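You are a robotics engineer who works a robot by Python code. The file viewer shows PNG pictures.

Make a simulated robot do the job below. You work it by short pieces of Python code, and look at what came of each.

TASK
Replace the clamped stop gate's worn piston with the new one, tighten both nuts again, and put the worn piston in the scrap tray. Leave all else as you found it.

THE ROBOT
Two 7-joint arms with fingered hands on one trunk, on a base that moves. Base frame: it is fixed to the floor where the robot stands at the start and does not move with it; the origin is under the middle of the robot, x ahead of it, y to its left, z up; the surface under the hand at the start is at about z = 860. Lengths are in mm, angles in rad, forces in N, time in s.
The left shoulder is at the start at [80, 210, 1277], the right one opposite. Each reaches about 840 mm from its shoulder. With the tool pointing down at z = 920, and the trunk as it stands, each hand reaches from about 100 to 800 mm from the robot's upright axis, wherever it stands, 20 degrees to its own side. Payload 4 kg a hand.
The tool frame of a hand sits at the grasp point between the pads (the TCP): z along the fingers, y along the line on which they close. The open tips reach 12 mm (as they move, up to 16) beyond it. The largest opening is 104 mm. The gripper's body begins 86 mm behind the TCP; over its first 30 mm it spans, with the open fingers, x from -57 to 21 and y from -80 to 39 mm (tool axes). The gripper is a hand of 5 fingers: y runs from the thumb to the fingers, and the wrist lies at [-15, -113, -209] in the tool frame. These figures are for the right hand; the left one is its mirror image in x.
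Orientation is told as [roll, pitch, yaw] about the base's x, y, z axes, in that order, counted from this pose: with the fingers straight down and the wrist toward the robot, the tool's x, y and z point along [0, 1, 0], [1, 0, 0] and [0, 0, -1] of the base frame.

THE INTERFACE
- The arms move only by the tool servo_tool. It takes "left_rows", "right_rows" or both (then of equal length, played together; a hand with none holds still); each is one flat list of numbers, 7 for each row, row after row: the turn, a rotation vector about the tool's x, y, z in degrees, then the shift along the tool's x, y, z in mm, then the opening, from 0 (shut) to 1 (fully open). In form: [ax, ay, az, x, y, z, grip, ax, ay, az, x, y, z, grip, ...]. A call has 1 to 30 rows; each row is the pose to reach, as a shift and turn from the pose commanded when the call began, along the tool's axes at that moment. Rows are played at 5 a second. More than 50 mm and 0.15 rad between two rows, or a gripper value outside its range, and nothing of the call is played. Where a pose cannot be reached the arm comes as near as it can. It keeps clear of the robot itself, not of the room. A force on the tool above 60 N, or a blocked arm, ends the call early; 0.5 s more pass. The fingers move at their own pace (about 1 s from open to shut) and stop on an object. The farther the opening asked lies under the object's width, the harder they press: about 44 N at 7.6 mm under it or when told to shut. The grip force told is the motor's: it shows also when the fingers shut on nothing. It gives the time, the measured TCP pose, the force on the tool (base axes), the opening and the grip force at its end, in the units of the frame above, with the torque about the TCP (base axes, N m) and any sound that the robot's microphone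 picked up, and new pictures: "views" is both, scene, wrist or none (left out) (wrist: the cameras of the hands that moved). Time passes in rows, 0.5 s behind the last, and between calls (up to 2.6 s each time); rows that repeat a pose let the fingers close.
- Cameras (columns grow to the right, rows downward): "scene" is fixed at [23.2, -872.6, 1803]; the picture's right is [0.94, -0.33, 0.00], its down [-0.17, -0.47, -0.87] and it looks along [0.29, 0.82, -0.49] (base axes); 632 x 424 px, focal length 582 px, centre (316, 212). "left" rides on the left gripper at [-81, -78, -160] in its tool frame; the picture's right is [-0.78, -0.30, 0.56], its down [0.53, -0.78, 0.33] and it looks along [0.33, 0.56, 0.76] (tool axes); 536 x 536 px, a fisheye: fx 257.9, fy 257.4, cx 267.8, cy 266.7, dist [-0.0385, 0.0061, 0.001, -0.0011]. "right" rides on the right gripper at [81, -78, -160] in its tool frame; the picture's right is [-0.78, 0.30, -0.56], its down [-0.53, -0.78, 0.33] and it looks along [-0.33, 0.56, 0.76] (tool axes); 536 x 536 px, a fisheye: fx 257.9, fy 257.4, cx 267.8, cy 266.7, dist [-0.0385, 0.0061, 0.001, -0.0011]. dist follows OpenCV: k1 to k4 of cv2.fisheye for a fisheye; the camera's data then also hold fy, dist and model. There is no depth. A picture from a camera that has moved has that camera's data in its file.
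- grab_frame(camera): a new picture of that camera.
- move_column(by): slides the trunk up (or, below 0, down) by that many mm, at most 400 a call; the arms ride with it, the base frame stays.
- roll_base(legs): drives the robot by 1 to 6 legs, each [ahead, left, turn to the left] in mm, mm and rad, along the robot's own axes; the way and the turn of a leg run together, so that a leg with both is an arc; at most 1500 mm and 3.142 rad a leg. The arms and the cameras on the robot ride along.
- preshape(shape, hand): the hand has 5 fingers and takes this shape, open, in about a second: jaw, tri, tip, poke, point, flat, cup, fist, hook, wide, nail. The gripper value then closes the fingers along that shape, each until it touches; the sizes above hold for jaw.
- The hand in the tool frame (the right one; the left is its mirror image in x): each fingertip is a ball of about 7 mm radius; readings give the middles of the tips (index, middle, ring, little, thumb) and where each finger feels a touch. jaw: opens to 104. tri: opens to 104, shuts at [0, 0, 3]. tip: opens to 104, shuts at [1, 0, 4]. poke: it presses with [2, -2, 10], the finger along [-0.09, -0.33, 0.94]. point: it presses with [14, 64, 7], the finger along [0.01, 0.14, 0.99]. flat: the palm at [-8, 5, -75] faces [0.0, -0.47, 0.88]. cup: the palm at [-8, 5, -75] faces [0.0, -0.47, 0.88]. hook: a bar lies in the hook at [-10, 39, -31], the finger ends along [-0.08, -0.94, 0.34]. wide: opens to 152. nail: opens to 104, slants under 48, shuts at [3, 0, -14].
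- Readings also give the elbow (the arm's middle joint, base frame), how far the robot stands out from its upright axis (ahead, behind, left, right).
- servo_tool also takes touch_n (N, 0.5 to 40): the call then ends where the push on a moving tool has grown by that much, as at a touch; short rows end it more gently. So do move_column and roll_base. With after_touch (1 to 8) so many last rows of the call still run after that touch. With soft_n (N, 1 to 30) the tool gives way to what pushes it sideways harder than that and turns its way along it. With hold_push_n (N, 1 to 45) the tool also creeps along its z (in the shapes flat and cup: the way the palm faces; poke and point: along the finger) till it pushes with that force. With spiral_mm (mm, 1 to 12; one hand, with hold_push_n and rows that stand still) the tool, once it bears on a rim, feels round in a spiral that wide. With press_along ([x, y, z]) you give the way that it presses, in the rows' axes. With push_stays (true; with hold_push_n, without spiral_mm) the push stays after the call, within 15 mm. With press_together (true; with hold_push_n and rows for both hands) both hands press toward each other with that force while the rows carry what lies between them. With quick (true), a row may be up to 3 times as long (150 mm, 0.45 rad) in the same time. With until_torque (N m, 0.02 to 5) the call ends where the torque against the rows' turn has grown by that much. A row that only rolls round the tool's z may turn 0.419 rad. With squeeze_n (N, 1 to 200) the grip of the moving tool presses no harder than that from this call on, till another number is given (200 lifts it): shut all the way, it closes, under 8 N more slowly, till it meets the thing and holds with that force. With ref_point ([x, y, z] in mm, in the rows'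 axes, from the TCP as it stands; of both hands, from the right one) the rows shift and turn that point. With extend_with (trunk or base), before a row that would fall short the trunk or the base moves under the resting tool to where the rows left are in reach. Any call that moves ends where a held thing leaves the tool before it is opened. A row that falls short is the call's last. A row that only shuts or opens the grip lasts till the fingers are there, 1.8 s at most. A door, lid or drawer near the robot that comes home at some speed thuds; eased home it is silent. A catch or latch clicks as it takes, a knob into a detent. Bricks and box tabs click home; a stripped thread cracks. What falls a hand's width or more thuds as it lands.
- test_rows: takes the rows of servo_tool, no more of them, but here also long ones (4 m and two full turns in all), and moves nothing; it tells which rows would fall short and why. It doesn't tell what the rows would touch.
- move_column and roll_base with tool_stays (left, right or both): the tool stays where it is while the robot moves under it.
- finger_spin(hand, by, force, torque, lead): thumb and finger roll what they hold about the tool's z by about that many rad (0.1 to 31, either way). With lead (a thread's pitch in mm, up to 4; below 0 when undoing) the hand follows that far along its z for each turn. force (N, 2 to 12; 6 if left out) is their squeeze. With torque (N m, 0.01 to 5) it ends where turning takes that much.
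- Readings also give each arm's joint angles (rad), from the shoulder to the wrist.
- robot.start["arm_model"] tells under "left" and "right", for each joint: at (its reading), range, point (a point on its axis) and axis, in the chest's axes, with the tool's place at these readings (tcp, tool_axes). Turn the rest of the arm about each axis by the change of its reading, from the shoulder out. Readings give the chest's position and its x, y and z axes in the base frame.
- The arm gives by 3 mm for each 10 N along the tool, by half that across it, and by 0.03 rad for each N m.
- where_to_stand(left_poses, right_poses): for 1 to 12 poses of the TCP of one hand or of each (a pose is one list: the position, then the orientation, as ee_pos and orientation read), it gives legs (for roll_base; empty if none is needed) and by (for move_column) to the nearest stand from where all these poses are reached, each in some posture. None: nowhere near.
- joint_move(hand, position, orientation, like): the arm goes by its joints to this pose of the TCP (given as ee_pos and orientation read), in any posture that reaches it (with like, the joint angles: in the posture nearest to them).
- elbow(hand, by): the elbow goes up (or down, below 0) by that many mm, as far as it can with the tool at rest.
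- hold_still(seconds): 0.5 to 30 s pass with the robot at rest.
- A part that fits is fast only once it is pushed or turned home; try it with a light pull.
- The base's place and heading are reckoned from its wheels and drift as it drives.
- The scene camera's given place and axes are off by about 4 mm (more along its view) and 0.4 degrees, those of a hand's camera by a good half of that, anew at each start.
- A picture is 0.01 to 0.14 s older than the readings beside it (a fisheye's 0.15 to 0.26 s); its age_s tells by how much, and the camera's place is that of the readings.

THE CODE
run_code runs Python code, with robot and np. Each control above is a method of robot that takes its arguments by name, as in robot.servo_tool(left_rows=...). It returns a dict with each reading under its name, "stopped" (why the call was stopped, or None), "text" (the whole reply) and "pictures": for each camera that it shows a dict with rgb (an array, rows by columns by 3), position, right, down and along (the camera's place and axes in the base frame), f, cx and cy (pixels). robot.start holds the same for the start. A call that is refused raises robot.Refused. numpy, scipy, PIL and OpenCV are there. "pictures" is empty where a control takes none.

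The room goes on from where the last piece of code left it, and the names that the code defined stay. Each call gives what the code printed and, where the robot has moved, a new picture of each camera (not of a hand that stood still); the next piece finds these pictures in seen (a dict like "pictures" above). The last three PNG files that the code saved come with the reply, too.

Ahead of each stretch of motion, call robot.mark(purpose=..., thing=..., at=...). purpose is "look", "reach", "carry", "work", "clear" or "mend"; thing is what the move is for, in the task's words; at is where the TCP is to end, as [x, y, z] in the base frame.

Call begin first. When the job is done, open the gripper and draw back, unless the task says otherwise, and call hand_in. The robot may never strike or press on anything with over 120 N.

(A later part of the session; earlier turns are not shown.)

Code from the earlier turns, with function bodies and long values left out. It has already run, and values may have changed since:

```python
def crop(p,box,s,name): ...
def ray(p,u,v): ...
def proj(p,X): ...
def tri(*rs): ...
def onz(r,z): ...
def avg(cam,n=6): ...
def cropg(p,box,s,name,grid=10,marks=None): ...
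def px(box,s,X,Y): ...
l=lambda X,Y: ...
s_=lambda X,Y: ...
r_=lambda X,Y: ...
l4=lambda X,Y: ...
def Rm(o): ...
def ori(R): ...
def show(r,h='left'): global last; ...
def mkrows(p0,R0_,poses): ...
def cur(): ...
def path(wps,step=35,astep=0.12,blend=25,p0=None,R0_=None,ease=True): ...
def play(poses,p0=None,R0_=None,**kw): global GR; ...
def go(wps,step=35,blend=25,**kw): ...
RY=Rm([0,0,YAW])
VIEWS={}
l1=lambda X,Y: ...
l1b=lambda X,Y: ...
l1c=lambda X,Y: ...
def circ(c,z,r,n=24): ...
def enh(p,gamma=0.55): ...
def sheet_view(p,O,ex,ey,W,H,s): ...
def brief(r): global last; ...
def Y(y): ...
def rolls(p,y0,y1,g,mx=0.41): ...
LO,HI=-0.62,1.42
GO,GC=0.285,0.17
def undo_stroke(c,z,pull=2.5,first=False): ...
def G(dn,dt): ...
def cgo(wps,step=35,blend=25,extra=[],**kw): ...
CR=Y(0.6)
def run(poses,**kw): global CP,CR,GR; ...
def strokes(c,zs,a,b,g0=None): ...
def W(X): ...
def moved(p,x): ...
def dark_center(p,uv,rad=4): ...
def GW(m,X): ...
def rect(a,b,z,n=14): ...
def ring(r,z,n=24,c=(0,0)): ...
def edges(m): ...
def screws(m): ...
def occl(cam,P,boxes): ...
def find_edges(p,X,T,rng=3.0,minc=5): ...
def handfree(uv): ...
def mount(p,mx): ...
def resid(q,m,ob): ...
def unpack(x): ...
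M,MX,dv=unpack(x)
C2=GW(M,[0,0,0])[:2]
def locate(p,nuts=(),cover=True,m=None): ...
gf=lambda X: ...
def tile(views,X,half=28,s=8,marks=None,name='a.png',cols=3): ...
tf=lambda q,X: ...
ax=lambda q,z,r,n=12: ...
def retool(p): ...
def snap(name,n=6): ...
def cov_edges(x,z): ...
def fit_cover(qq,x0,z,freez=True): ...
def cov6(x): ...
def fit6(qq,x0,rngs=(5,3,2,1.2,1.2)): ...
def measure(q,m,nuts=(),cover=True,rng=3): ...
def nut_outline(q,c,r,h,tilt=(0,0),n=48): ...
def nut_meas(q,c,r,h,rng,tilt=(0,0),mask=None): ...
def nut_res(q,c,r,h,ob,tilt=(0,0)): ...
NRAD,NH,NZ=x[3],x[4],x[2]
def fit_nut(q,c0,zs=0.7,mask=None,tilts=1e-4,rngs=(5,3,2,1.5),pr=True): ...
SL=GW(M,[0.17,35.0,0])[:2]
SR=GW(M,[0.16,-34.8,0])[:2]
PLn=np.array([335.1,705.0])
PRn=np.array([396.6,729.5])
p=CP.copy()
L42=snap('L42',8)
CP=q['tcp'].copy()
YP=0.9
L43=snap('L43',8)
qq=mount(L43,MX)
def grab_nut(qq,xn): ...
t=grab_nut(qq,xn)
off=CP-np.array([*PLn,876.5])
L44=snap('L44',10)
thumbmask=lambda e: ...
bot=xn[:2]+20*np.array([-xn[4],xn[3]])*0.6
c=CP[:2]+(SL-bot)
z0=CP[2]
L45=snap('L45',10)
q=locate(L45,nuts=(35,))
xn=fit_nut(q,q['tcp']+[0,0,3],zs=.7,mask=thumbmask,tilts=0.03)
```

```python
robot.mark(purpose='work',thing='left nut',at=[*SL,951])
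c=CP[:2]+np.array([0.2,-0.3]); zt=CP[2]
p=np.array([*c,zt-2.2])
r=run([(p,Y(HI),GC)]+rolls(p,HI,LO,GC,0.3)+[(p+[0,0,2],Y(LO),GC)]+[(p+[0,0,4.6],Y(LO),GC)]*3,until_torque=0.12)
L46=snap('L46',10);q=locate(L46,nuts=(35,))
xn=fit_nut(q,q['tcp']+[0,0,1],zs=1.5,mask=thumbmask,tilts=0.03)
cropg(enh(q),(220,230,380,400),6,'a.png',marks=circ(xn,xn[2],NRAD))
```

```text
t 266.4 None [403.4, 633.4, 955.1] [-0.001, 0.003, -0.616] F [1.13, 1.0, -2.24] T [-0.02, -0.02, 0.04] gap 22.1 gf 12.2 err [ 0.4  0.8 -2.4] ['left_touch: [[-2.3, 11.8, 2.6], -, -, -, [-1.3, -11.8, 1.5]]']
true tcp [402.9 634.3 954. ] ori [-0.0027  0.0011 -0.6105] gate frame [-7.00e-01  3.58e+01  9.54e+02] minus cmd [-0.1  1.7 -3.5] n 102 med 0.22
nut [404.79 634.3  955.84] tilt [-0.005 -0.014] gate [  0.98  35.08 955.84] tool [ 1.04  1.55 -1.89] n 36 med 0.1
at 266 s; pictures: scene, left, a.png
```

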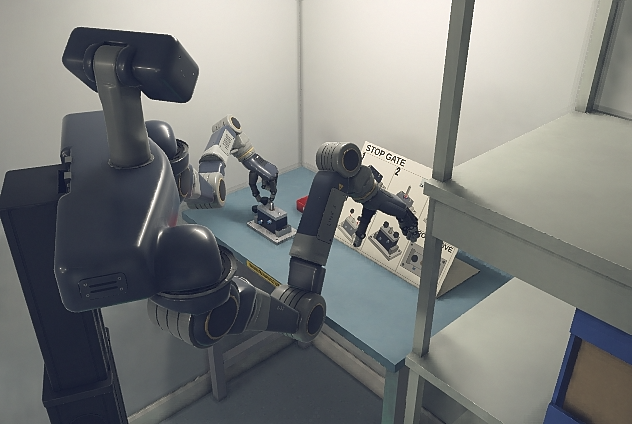

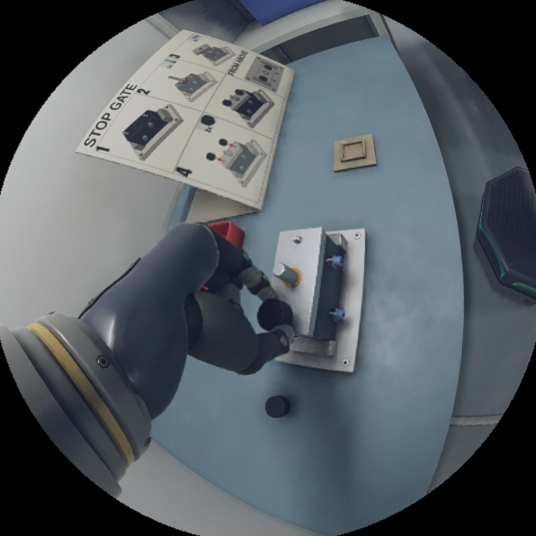

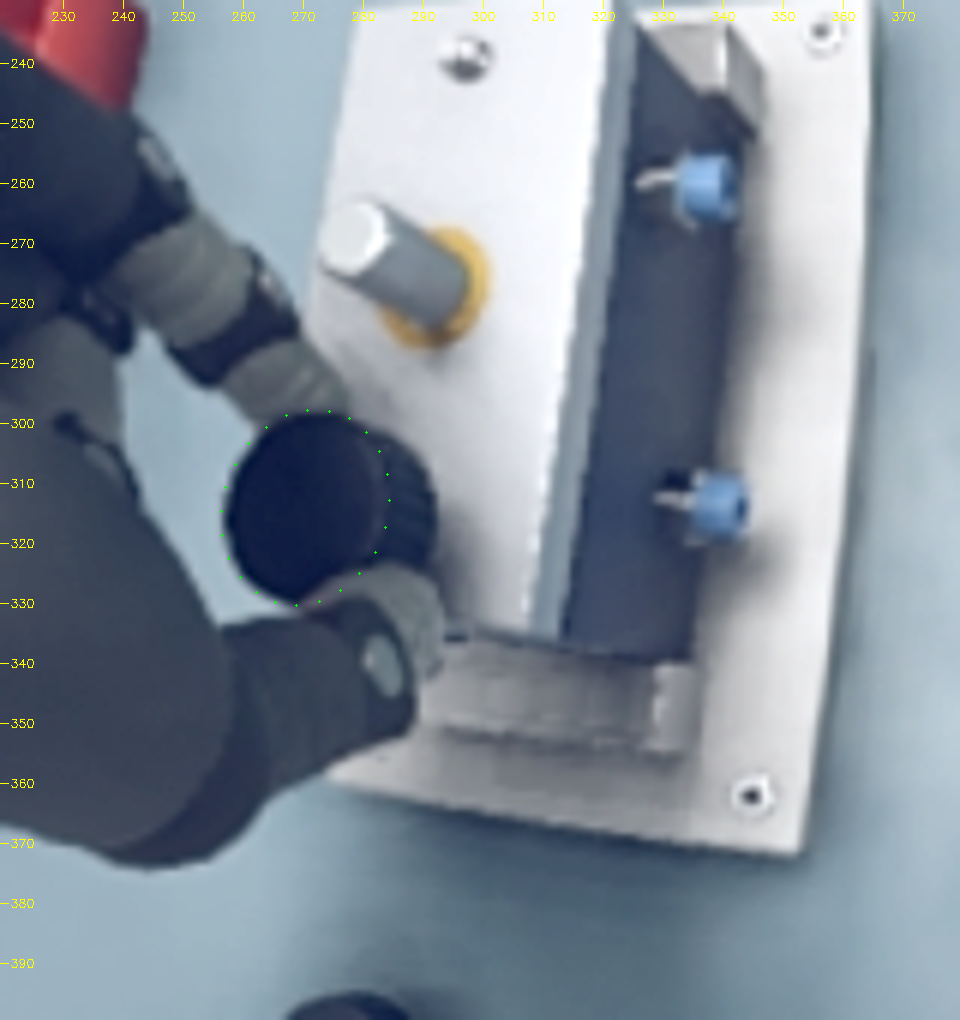

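```python
cL=c+np.array([0.4,0.2]); zc=zt-0.2; nst=1
for k in range(8):
    r=run(strokes(cL,[zc-0.33,zc-0.66],HI,LO),squeeze_n=12,until_torque=0.12); zc-=0.66; nst+=2
    if r['stopped']: break
print(nst,zc,CP,ori(CR))
L47=snap('L47',10);q=locate(L47,nuts=(35,))
xn=fit_nut(q,q['tcp']+[0,0,3],zs=1.5,mask=thumbmask,tilts=0.001)
cropg(enh(q),(220,230,380,400),6,'a.png',marks=circ(SL,953.8,NRAD))
```

```text
t 275.2 None [403.9, 633.3, 953.0] [-0.004, 0.005, -0.618] F [0.9, 1.4, -0.1] T [0.05, -0.02, 0.05] gap 22.1 gf 11.8 err [ 0.5  0.5 -1.2] ['left_touch: [[-1.0, 12.1, 3.6], -, -, -, [1.4, -12.0, 1.7]]']
t 284.1 None [404.3, 633.5, 952.9] [-0.002, 0.005, -0.619] F [1.2, 2.0, 0.9] T [0.02, 0.03, 0.01] gap 21.2 gf 12.2 err [ 0.9  0.7 -0.7] ['left_touch: [[-1.2, 12.0, 3.2], -, -, -, [1.0, -12.0, 1.7]]']
t 293.4 None [404.9, 633.8, 951.6] [0.006, 0.003, -0.62] F [0.8, 0.7, 0.2] T [0.02, -0.03, 0.01] gap 21.0 gf 11.9 err [ 1.5  1.  -1.3] ['left_touch: [[-1.2, 12.1, 4.2], -, -, -, [-0.2, -11.4, 2.3]]']
t 302.4 None [404.3, 632.9, 951.8] [-0.002, -0.002, -0.616] F [1.5, 0.0, 0.0] T [0.0, 0.01, 0.03] gap 20.7 gf 5.4 err [ 0.9  0.1 -0.5] ['left_touch: [[-1.0, 11.0, 4.3], -, -, -, [0.5, -11.8, 1.9]]']
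t 311.4 None [403.5, 633.9, 950.3] [0.002, 0.006, -0.613] F [-0.3, -0.2, 0.8] T [0.01, 0.03, 0.05] gap 21.8 gf 12.3 err [ 0.1  1.1 -1.3] ['left_touch: [[0.3, 12.2, 3.0], -, -, -, [-1.7, -11.3, 3.0]]']
t 320.2 None [403.6, 634.0, 950.3] [0.0, 0.004, -0.617] F [1.1, 0.8, -0.1] T [-0.01, 0.0, 0.05] gap 21.7 gf 11.8 err [ 0.2  1.2 -0.6] ['left_touch: [[0.2, 12.4, 3.4], -, -, -, [-0.6, -11.3, 3.0]]']
t 329.4 None [404.7, 629.6, 949.2] [-0.002, -0.005, -0.617] F [-3.1, -8.0, 0.1] T [-0.01, -0.01, 0.15] gap 18.7 gf 10.6 err [ 1.3 -3.2 -1.1] ['left_touch: [[0.4, 8.7, 2.7], -, -, -, [-7.2, -8.0, 0.8]]']
t 337.9 None [402.6, 627.7, 948.5] [0.0, -0.004, -0.623] F [-3.1, -12.5, -0.4] T [0.01, 0.01, 0.17] gap 17.1 gf 5.7 err [-0.8 -5.1 -1.1] ['left_touch: [[0.3, 8.5, 3.1], -, -, -, [-5.1, -8.3, -0.4]]']
17 949.6200000000002 [403.38940192 632.78191212 949.62      ] [ 0.    0.   -0.62]
true tcp [402.9 627.6 946.4] ori [-0.0064 -0.0086 -0.6112] gate frame [ -3.3  29.7 946.4] minus cmd [-0.5 -5.1 -3.2] n 87 med 0.38
nut [397.37 629.2  949.38] tilt [-0. -0.] gate [ -7.82  33.18 949.38] tool [-1.89 -5.37 -2.97] n 13 med 0.1
at 338 s; pictures: scene, left, a.png
```

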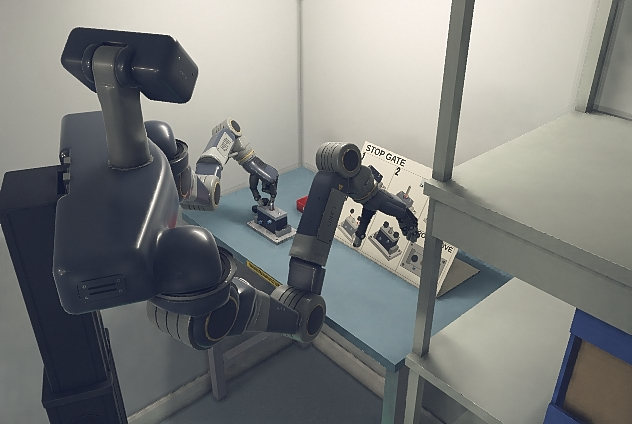

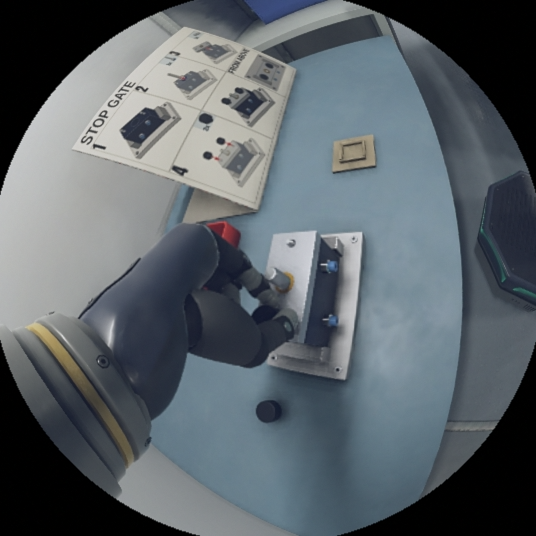

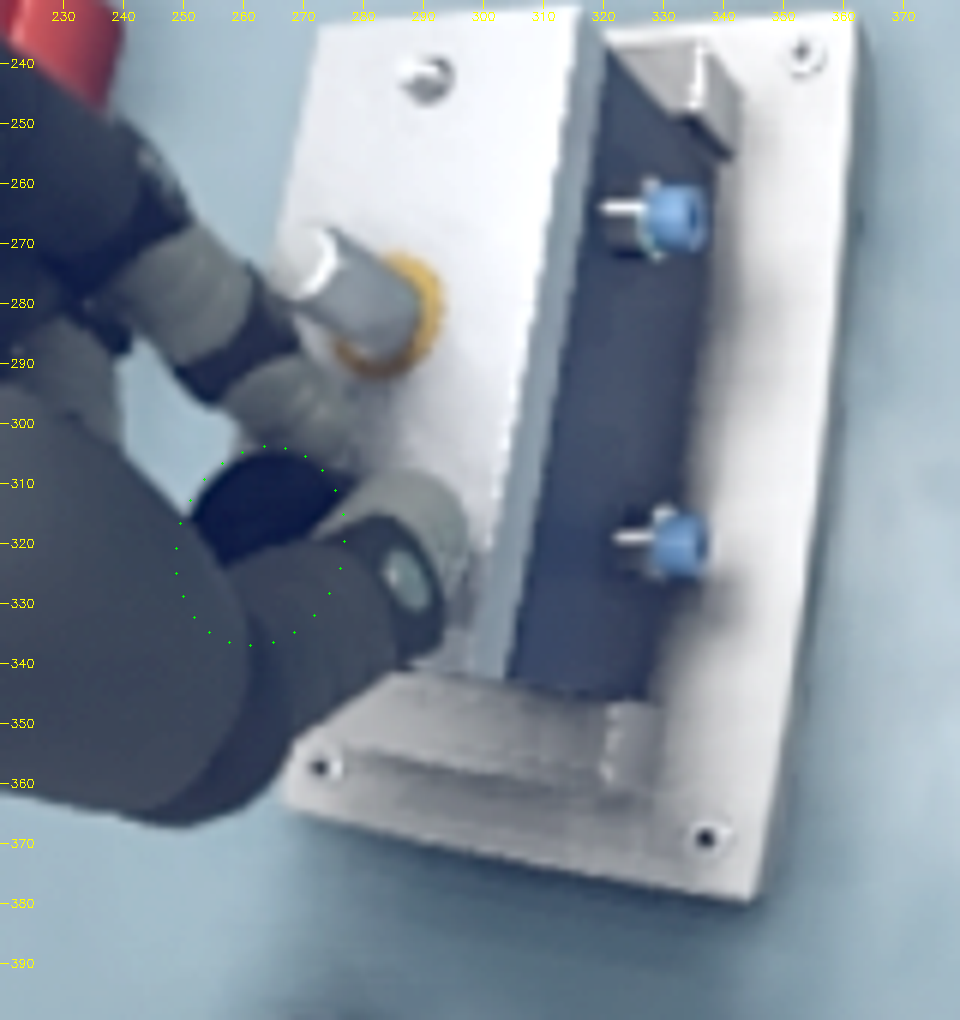

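```python
p=np.array([*cL,951.0])
r=run([(CP,Y(LO),0.3),(p,Y(LO+0.1),0.3)]+rolls(p,LO+0.1,0.6,0.3)+[(p,Y(0.6),0.1),(p,Y(0.6),0.1)],squeeze_n=30)
L48=snap('L48',10);q=locate(L48,nuts=(35,))
xn=fit_nut(q,[*SL,953.8],zs=1.5,mask=thumbmask,tilts=0.001)
r=run([(p,Y(0.6-a),0.1) for a in (0.04,0.08,0.12,0.16,0.2,0.24,0.28)]+[(p,Y(0.6-0.28),0.1)],until_torque=0.3)
print(r['left_fingertips'])
L49=snap('L49',10)
cropg(enh(L49),(220,230,380,400),6,'a.png')
```

```text
t 342.6 None [403.6, 634.2, 949.4] [0.006, -0.001, 0.608] F [-0.05, 1.58, 0.28] T [0.04, -0.04, 0.1] gap 19.1 gf 30.5 err [ 0.2  1.4 -1.6] ['left_touch: [[-0.6, 13.5, 2.9], -, -, -, [-0.6, -12.3, 1.9]]']
true tcp [402.9 633.3 949.1] ori [ 0.0038 -0.0032  0.6102] gate frame [ -1.2  34.9 949.1] minus cmd [-0.5  0.5 -1.9] n 101 med 0.19
nut [404.04 634.21 953.52] tilt [0. 0.] gate [2.6000e-01 3.5280e+01 9.5352e+02] tool [ 0.12  1.5  -4.43] n 38 med 0.1
t 344.4 None [407.0, 628.7, 948.8] [-0.001, 0.002, 0.323] F [2.7, -5.3, -0.2] T [0.03, -0.02, 0.08] gap 17.2 gf 30.2 err [ 3.6 -4.1 -2.2] ['left_touch: [[-0.2, 9.2, 3.1], -, -, -, [-1.1, -11.3, 2.1]]']
[[-1.7, 12.4, 2.9], [8.1, -1.7, -59.6], [25.0, -4.0, -64.9], [36.8, -5.0, -69.9], [-4.2, -15.2, 1.3]]
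at 344 s; pictures: scene, left, a.png
```

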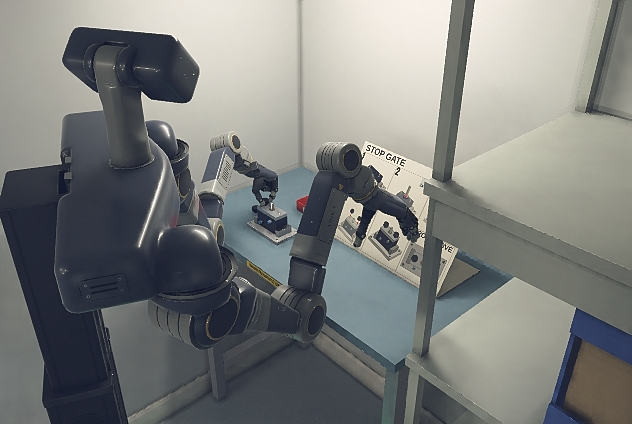

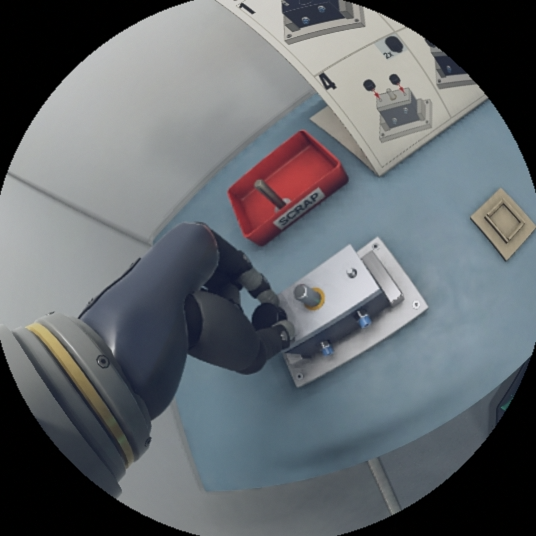

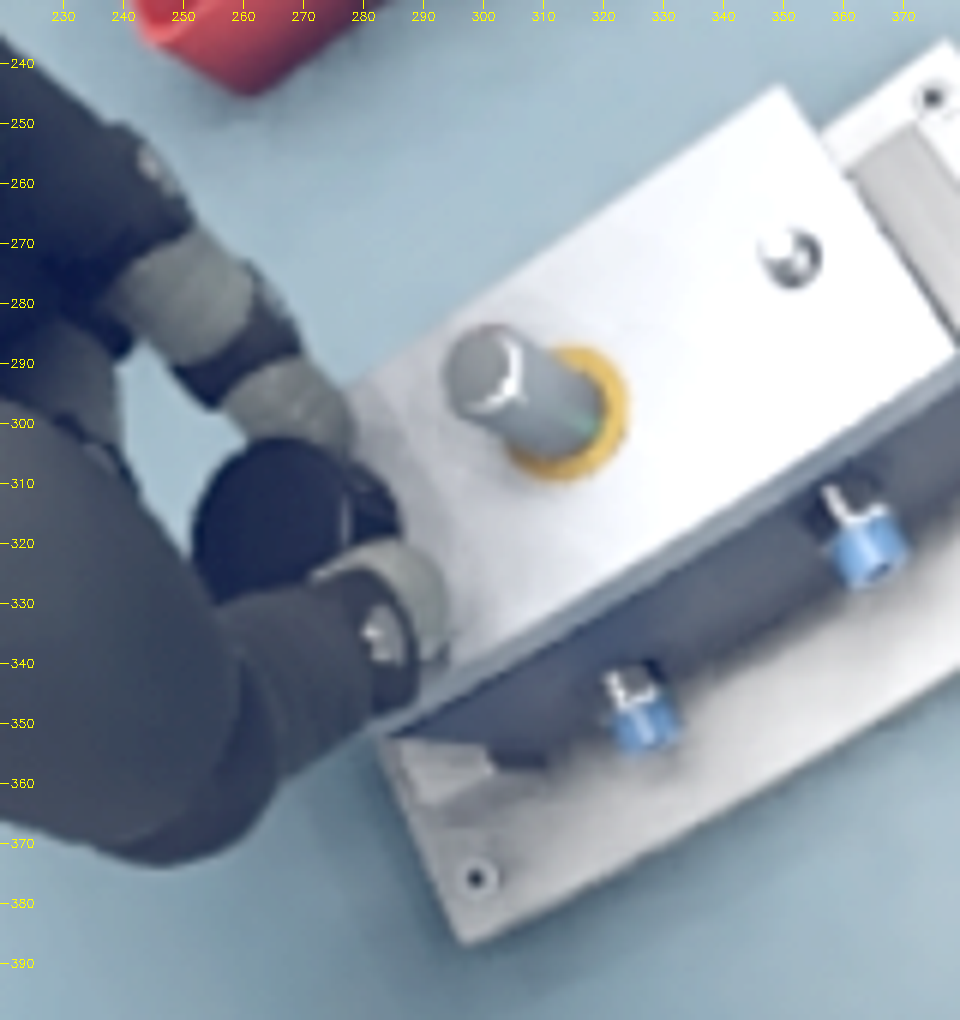

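```python
robot.mark(purpose='clear',thing='left nut',at=[*SL,980])
p=CP.copy()
run([(p,CR,0.36),(p+[0,0,10],CR,0.37),(p+[0,0,28],Y(0.42),0.37)])
L50=snap('L50',8);q=locate(L50,nuts=(35,));fit_nut(q,[*SL,953.8],zs=1.5,tilts=0.001)
CP=q['tcp'].copy()
robot.mark(purpose='reach',thing='right nut',at=[*PRn,876.5])
cgo([((*G(22,100),975),Y(0.7),0.37),((*PRn,935),Y(YP),0.36),((*PRn,900),Y(YP),0.35)],blend=30)
L51=snap('L51',8);qq=mount(L51,MX);xn=fit_nut(qq,[*PRn,879.5],zs=.7)
cropg(enh(qq),(230,260,350,380),7,'b.png',marks=circ(xn,xn[2],NRAD))
```

```text
t 347.5 None [404.3, 634.2, 977.9] [0.001, -0.003, 0.422] F [-0.1, 0.2, 0.0] T [0.0, 0.02, -0.01] gap 37.9 gf 0.1 err [ 0.9  1.4 -1.1] []
true tcp [403.2 632.9 977.9] ori [ 3.000e-04 -2.200e-03  4.265e-01] gate frame [ -1.   34.5 977.9] minus cmd [-0.2  0.2 -1.1] n 113 med 0.15
nut [404.01 634.57 952.97] tilt [0. 0.] gate [3.7000e-01 3.5630e+01 9.5297e+02] tool [ 1.11  1.4  24.88] n 48 med 0.13
t 349.3 None [396.6, 731.1, 900.1] [0.001, -0.004, 0.905] F [0.1, 1.0, 0.8] T [-0.03, -0.02, -0.01] gap 36.4 gf 0.1 err [0.  1.6 0.1] []
nut [397.18 728.58 876.94] tilt [ 0. -0.] gate [ 29.79 125.18 876.94] tool [-1.52 -1.01 21.89] n 47 med 0.1
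at 349 s; pictures: scene, left, b.png
```

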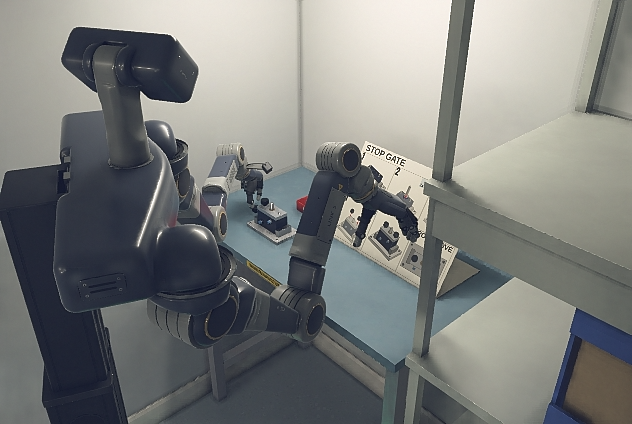

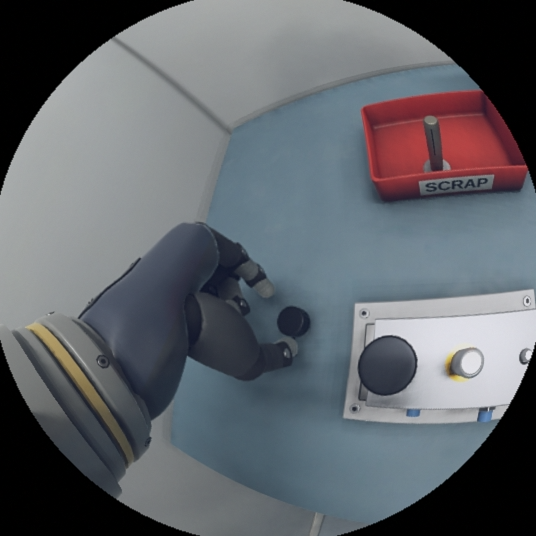

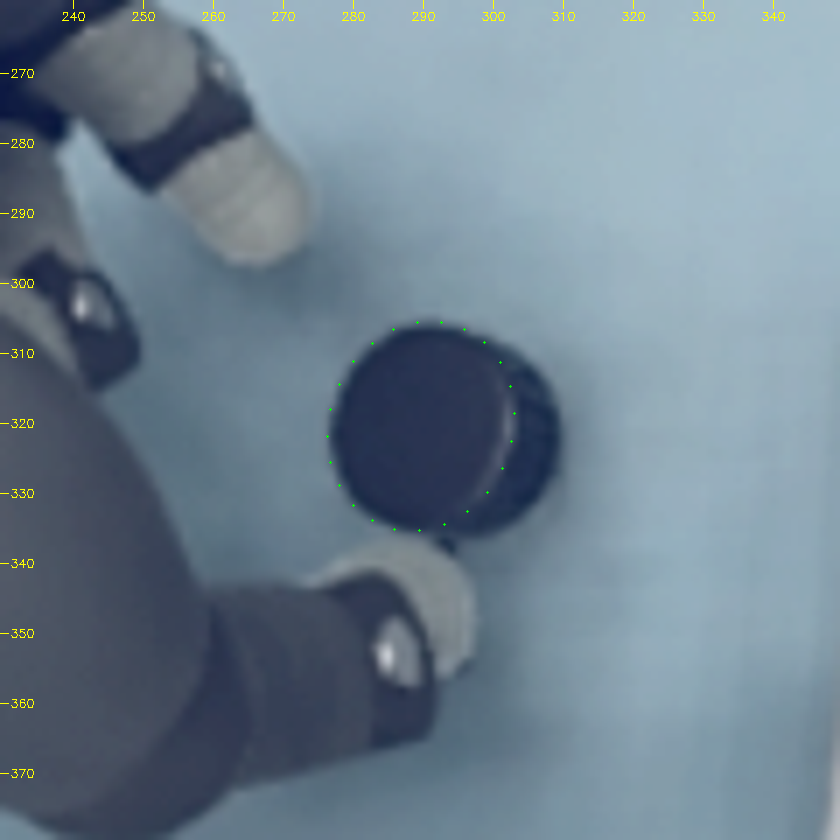

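```python
t=grab_nut(qq,xn)
robot.mark(purpose='carry',thing='right nut',at=[*SR,955])
cgo([((*t[:2],945),Y(0.95),GC),((*G(28,70),990),Y(1.1),GC),((*G(12,-25),990),Y(1.38),GC),((*SR,980),Y(HI),GC),((*SR,961),Y(HI),GC)],step=30,blend=25)
L52=snap('L52',10);q=locate(L52,nuts=(35,-35))
xn=fit_nut(q,q['tcp']+[0,0,3],zs=.7,mask=thumbmask,tilts=0.03)
cropg(enh(q),(220,240,380,400),6,'a.png',marks=circ(xn,xn[2],NRAD)+circ(SR,938.5,2,8)+list(GW(M,edges(M)[0][:112])))
```

```text
t 351.9 None [397.3, 728.6, 874.9] [0.001, -0.004, 0.903] F [-0.09, -0.13, 0.05] T [0.04, 0.03, 0.01] gap 21.1 gf 11.8 err [ 0.1  1.3 -0.2] ['left_touch: [[0.4, 11.3, 2.9], -, -, -, [-0.6, -11.6, 1.5]]']
t 354.6 None [431.2, 570.2, 959.9] [0.006, 0.0, 1.42] F [-0.4, -0.3, -0.7] T [-0.04, 0.02, -0.01] gap 21.2 gf 12.1 err [ 0.6  0.8 -1.1] ['left_touch: [[-0.4, 10.9, 2.4], -, -, -, [-1.5, -11.9, 2.0]]']
true tcp [431.3 570.3 961. ] ori [ 4.5000e-03 -4.0000e-04  1.4241e+00] gate frame [  1.2 -34.3 961. ] minus cmd [0.7 0.9 0. ] n 64 med 0.12
nut [430.44 571.41 964.4 ] tilt [0.014 0.003] gate [ 8.000e-01 -3.284e+01  9.644e+02] tool [ 1.08  1.02 -3.35] n 34 med 0.14
at 355 s; pictures: scene, left, a.png
```

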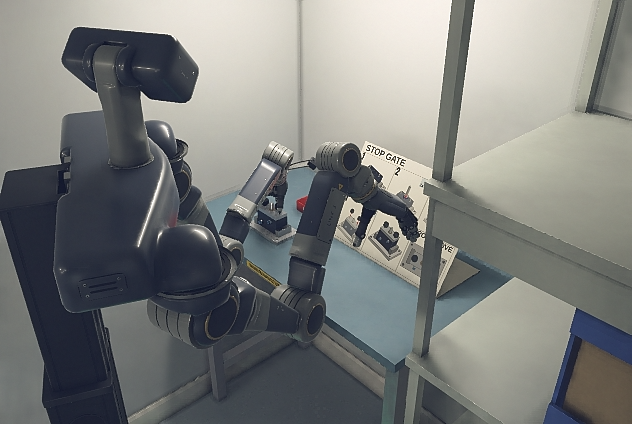

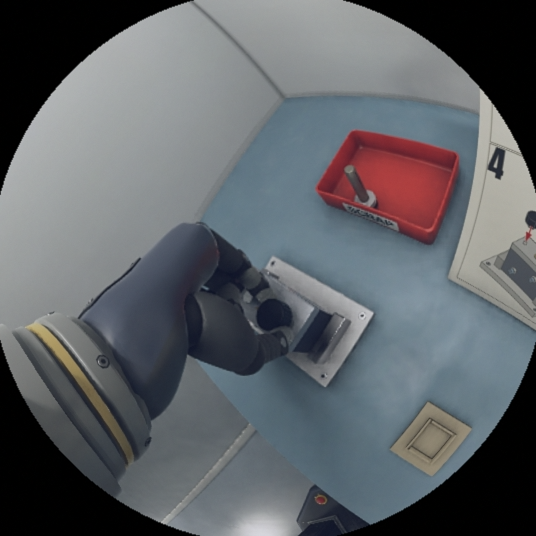

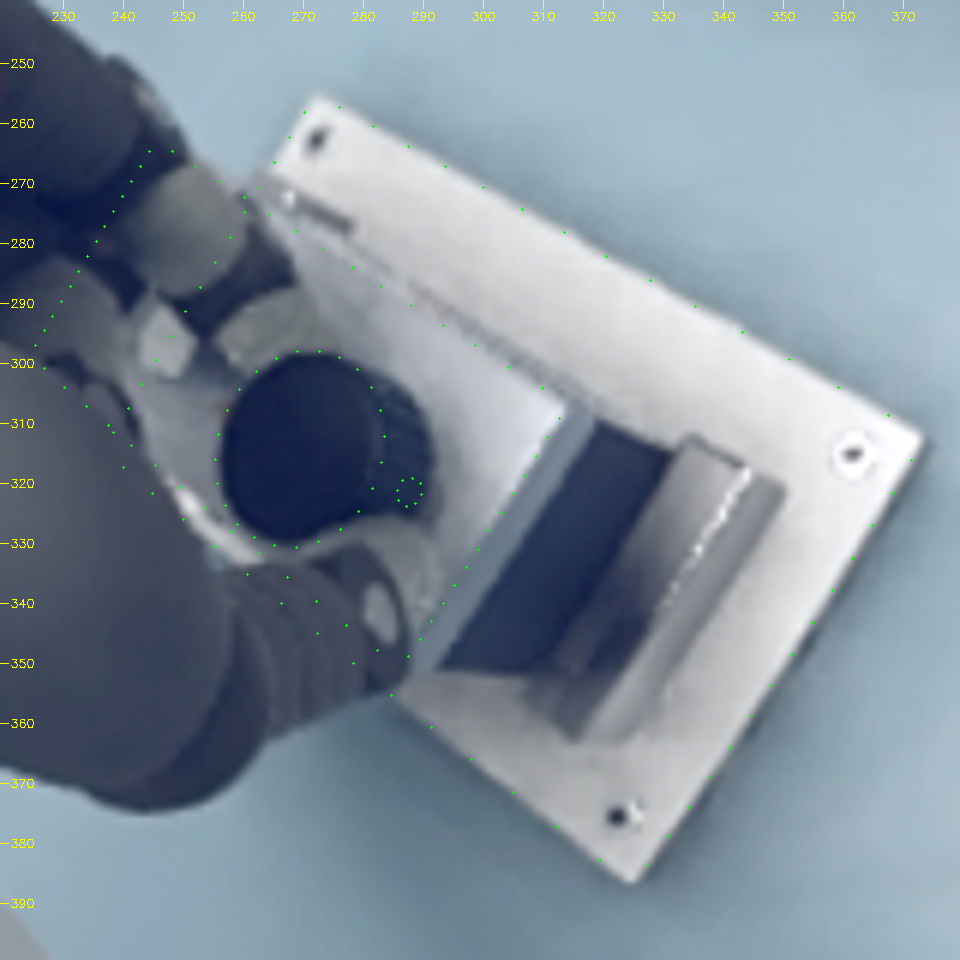

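```python
for k in ('L11','L12'):
    qk=locate(VIEWS[k],nuts=(-35,)); xk=fit_nut(qk,qk['tcp']+[0,0,3],zs=.7,mask=thumbmask,tilts=0.03)
bot=xn[:2]+20*np.array([-xn[4],xn[3]])*0.4
c=CP[:2]+(SR-bot); z0=CP[2]; print(c,SR-bot)
r=run([((*c,z0-d),CR,GC) for d in (1,3,4.5,6,7.5,9,10.5,12)],touch_n=2.5)
L53=snap('L53',10);q=locate(L53,nuts=(35,-35))
xn=fit_nut(q,q['tcp']+[0,0,3.3],zs=.7,mask=thumbmask,tilts=0.03)
cropg(enh(q),(220,240,380,400),6,'a.png',marks=circ(xn,xn[2],NRAD))
```

```text
true tcp [431.1 568.1 950.8] ori [-0.0027 -0.008   1.4257] gate frame [ 2.000e-01 -3.610e+01  9.508e+02] minus cmd [  0.5  -1.2 -10.2] n 59 med 0.11
nut [430.03 569.93 953.63] tilt [-0.005  0.012] gate [-1.5000e-01 -3.4050e+01  9.5363e+02] tool [ 1.34  1.65 -2.82] n 37 med 0.09
true tcp [429.7 568.4 956.6] ori [-8.0000e-04 -4.3000e-03  1.4281e+00] gate frame [ -1.1 -35.3 956.6] minus cmd [-0.9 -1.  -4.4] n 60 med 0.1
nut [429.26 570.01 959.3 ] tilt [ 0.003 -0.045] gate [-8.300e-01 -3.368e+01  9.593e+02] tool [ 0.63  1.57 -2.67] n 37 med 0.14
[430.81085734 567.18908822] [ 0.19778494 -2.16861228]
t 356.3 stopped in row 6 (left hand): the force on the tool changed by as much as was asked; the commanded pose now lies on the row's line, as far along as the tool got [429.9, 568.4, 953.2] [0.007, -0.003, 1.421] F [-1.1, 1.8, -0.9] T [0.05, 0.01, -0.01] gap 21.5 gf 12.1 err [-0.9  1.2  0. ] ['left_touch: [[0.2, 11.9, 4.3], -, -, -, [0.5, -12.6, 2.0]]', "stopped in row 6 (left hand): the force on the tool changed by as much as was asked; the commanded pose now lies on the row's line, as far along as the tool got"]
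true tcp [431.6 568.4 953.7] ori [ 5.3000e-03 -1.0000e-04  1.4232e+00] gate frame [ 7.000e-01 -3.610e+01  9.537e+02] minus cmd [0.8 1.2 0.5] n 59 med 0.13
nut [430.34 569.7  957.41] tilt [0.018 0.011] gate [ 5.0000e-02 -3.4370e+01  9.5741e+02] tool [ 1.47  1.15 -3.7 ] n 37 med 0.09
at 356 s; pictures: scene, left, a.png
```

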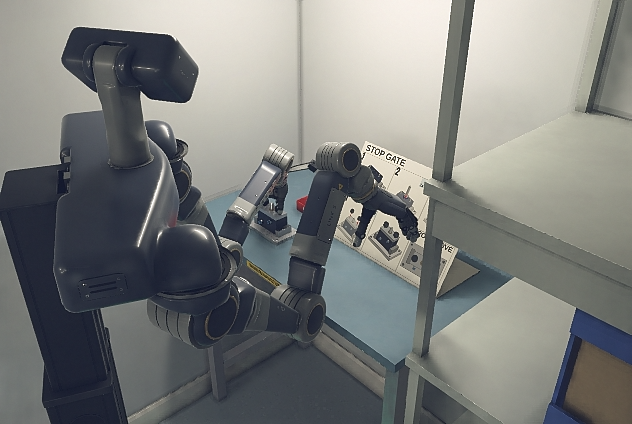

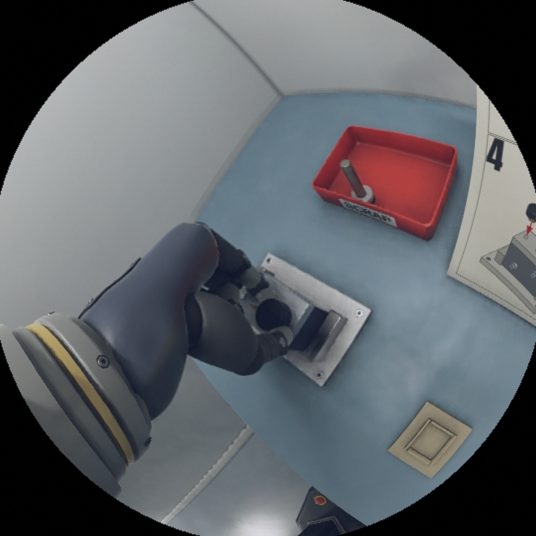

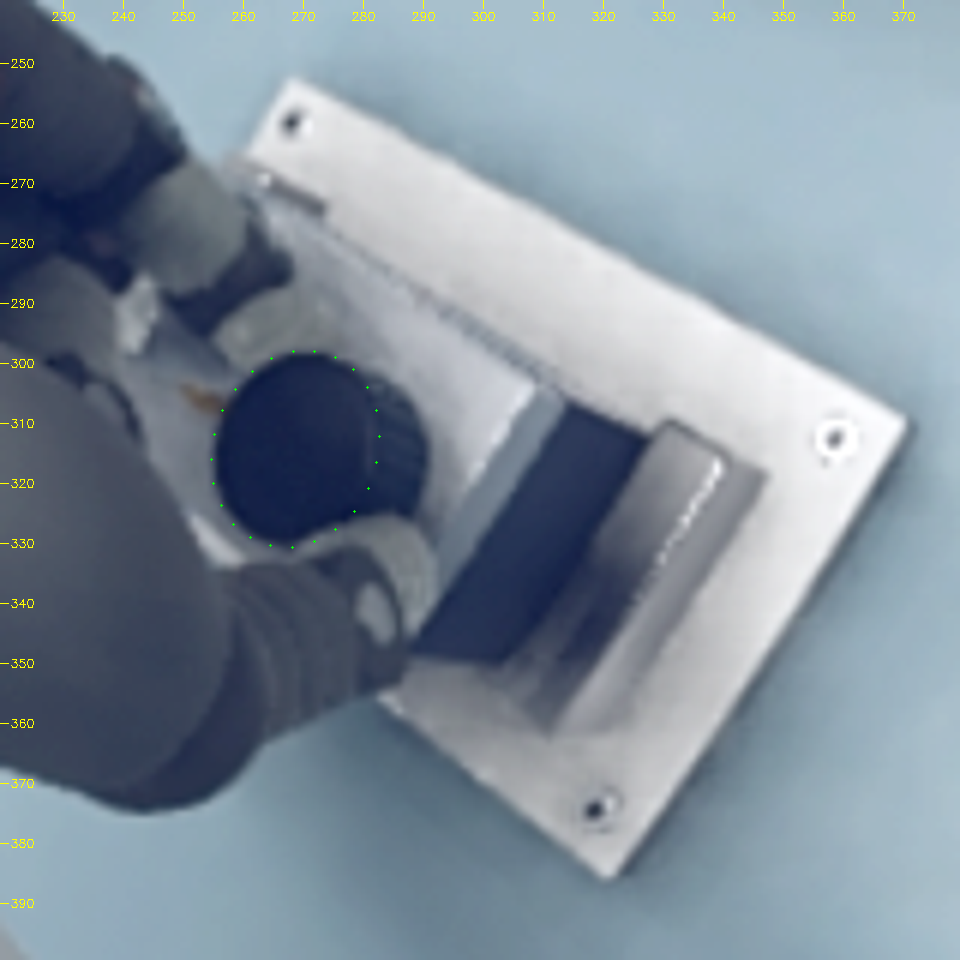

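```python
robot.mark(purpose='work',thing='right nut',at=[*SR,951])
c=CP[:2]+np.array([-0.5,0.7]); zt=CP[2]
p=np.array([*c,zt-2.0])
r=run([(p,Y(HI),GC)]+rolls(p,HI,LO,GC,0.3)+[(p+[0,0,2],Y(LO),GC)]+[(p+[0,0,4.8],Y(LO),GC)]*3,until_torque=0.12)
L54=snap('L54',10);q=locate(L54,nuts=(35,-35))
xn=fit_nut(q,q['tcp']+[0,0,2],zs=1.5,mask=thumbmask,tilts=0.03)
cropg(enh(q),(220,250,380,420),6,'a.png',marks=circ(xn,xn[2],NRAD))
```

```text
t 358.8 None [431.2, 569.2, 954.8] [-0.003, 0.005, -0.616] F [-0.43, -1.58, -3.77] T [-0.01, -0.04, 0.02] gap 20.7 gf 11.9 err [ 0.9  1.3 -1.2] ['left_touch: [[-0.3, 11.2, 3.0], -, -, -, [-1.4, -12.6, 1.8]]']
true tcp [430.2 568.9 954.2] ori [-0.0027  0.0037 -0.6107] gate frame [-3.000e-01 -3.510e+01  9.542e+02] minus cmd [-0.1  1.  -1.8] n 75 med 0.17
nut [431.25 568.84 956.99] tilt [ 0.019 -0.019] gate [ 5.7000e-01 -3.5520e+01  9.5699e+02] tool [ 0.49  0.87 -2.75] n 35 med 0.09
at 359 s; pictures: scene, left, a.png
```

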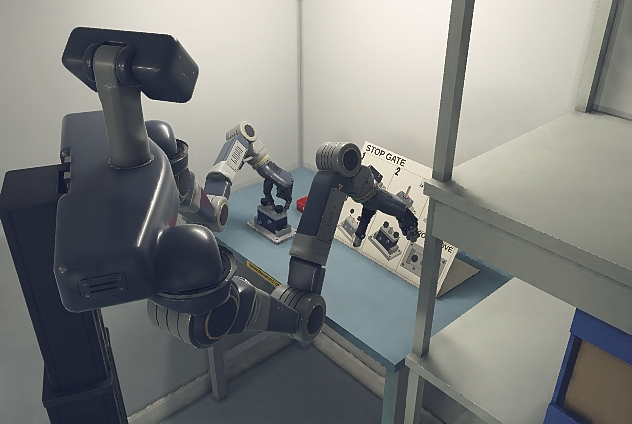

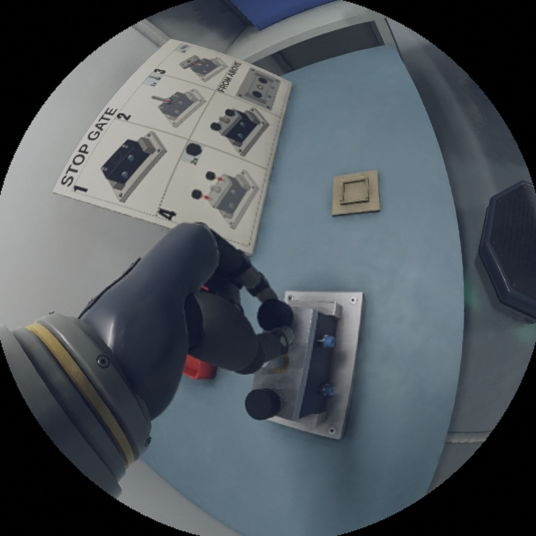

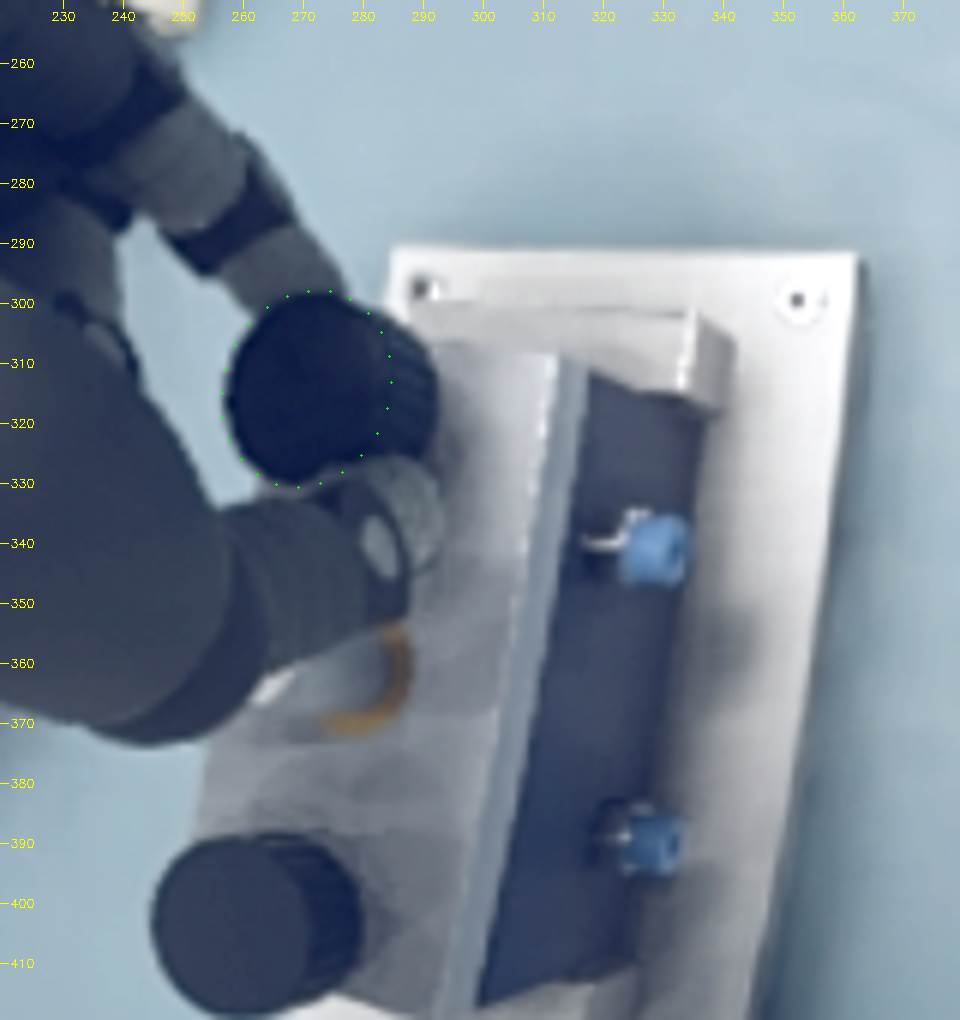

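```python
cR=c+np.array([0,-0.2]); zc=zt+0.6; nst=1
def seated(r): return r['stopped'] or abs(r['left_torque'][2])>0.1 or np.hypot(*r['left_wrist_force'][:2])>6
for k in range(5):
    r=run(strokes(cR,[zc-0.3,zc-0.6],HI,LO),squeeze_n=12); zc-=0.6; nst+=2
    if seated(r): break
else:
  for k in range(5):
    zc-=0.3; nst+=1; p=np.array([*cR,zc])
    run([(CP,Y(LO),GO),(p,Y(LO+.02),GO)]+rolls(p,LO+.02,HI,GO)+[(p,Y(HI),GC)],squeeze_n=12)
    r=run(rolls(p,HI,LO,GC,0.23),until_torque=0.08)
    if seated(r): break
print(nst,zc,CP,ori(CR))
L55=snap('L55',10);q=locate(L55,nuts=(35,-35))
xn=fit_nut(q,[*SR,953.8],zs=1.5,mask=thumbmask,tilts=0.001)
cropg(enh(q),(220,240,380,420),6,'a.png',marks=circ(SR,953.8,NRAD))
```

```text
t 368.4 None [429.8, 568.2, 954.3] [0.005, -0.001, -0.621] F [-0.4, 0.3, -0.5] T [0.04, -0.01, 0.0] gap 21.6 gf 11.6 err [-0.5  0.5  1.1] ['left_touch: [[-1.0, 12.8, 3.1], -, -, -, [-0.5, -10.9, 3.3]]']
t 377.1 None [430.5, 568.0, 953.1] [-0.001, 0.006, -0.621] F [-0.5, 2.0, 1.2] T [0.0, -0.01, 0.0] gap 20.6 gf 12.2 err [0.2 0.3 0.5] ['left_touch: [[0.2, 11.2, 3.8], -, -, -, [-1.2, -12.9, 2.8]]']
t 385.9 None [430.4, 568.1, 952.8] [0.003, 0.0, -0.621] F [0.6, -1.3, 0.1] T [0.0, -0.03, -0.02] gap 20.6 gf 11.9 err [0.1 0.4 0.8] ['left_touch: [[-0.8, 11.4, 4.5], -, -, -, [-1.7, -12.0, 1.8]]']
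t 394.4 None [431.9, 568.5, 951.6] [0.002, -0.001, -0.619] F [1.1, -0.5, 1.0] T [-0.02, 0.0, 0.02] gap 19.0 gf 6.3 err [1.6 0.8 0.2] ['left_touch: [[-0.4, 11.1, 4.9], -, -, -, [-1.6, -12.5, 2.6]]']
t 403.2 None [430.0, 569.1, 951.9] [0.008, -0.003, -0.62] F [-1.3, -1.9, -0.1] T [-0.03, -0.02, 0.02] gap 22.0 gf 12.3 err [-0.3  1.4  1.1] ['left_touch: [[-1.3, 12.4, 2.7], -, -, -, [-1.7, -10.9, 1.9]]']
t 407.1 None [430.9, 569.1, 950.6] [0.001, -0.005, 1.422] F [-0.1, -0.3, 0.0] T [-0.02, -0.01, -0.01] gap 23.1 gf 5.3 err [0.6 1.4 0.1] ['left_touch: [[1.7, 12.1, 2.4], -, -, -, [1.6, -13.3, 3.2]]']
t 409.4 None [429.4, 568.6, 950.5] [0.005, -0.002, -0.618] F [-2.6, -1.9, 0.4] T [0.01, 0.0, 0.02] gap 20.7 gf 11.8 err [-0.9  0.9  0. ] ['left_touch: [[0.3, 11.9, 3.9], -, -, -, [-2.3, -11.2, 2.7]]']
t 412.9 None [429.8, 569.5, 951.6] [0.004, -0.004, 1.421] F [-0.8, 0.9, 0.3] T [0.0, 0.0, 0.05] gap 20.1 gf 11.8 err [-0.5  1.8  1.4] ['left_touch: [[-1.0, 10.7, 4.1], -, -, -, [0.8, -12.8, 2.9]]']
t 415.1 None [430.4, 568.4, 951.3] [0.0, 0.001, -0.618] F [0.9, -1.3, 0.3] T [-0.01, -0.02, -0.01] gap 18.5 gf 8.0 err [0.1 0.7 1.1] ['left_touch: [[-1.2, 10.1, 4.6], -, -, -, [0.1, -11.7, 2.1]]']
t 418.9 None [431.0, 569.1, 951.1] [0.001, -0.005, 1.419] F [0.3, 0.0, 0.6] T [0.0, -0.04, -0.01] gap 22.1 gf 12.5 err [0.7 1.4 1.2] ['left_touch: [[1.0, 11.4, 3.1], -, -, -, [-1.3, -12.8, 1.3]]']
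t 420.9 stopped in row 7 (left hand): the torque grew by the amount asked; the commanded pose is now the measured one [431.4, 568.6, 950.6] [0.005, 0.002, 0.061] F [-0.1, -1.4, 0.7] T [0.01, 0.0, 0.1] gap 22.3 gf 11.7 err [0. 0. 0.] ['left_touch: [[-1.2, 11.3, 3.1], -, -, -, [-2.0, -12.0, 1.7]]', 'stopped in row 7 (left hand): the torque grew by the amount asked; the commanded pose is now the measured one']
14 949.9000000000001 [431.4 568.6 950.6] [0.005 0.002 0.061]
true tcp [430.7 568.8 950.4] ori [ 0.0018 -0.0016  0.0634] gate frame [ 1.000e-01 -3.530e+01  9.504e+02] minus cmd [-0.7  0.2 -0.2] n 70 med 0.21
nut [431.3  569.73 953.11] tilt [0. 0.] gate [ 9.5000e-01 -3.4720e+01  9.5311e+02] tool [ 0.85  0.67 -2.73] n 37 med 0.14
at 421 s; pictures: scene, left, a.png
```

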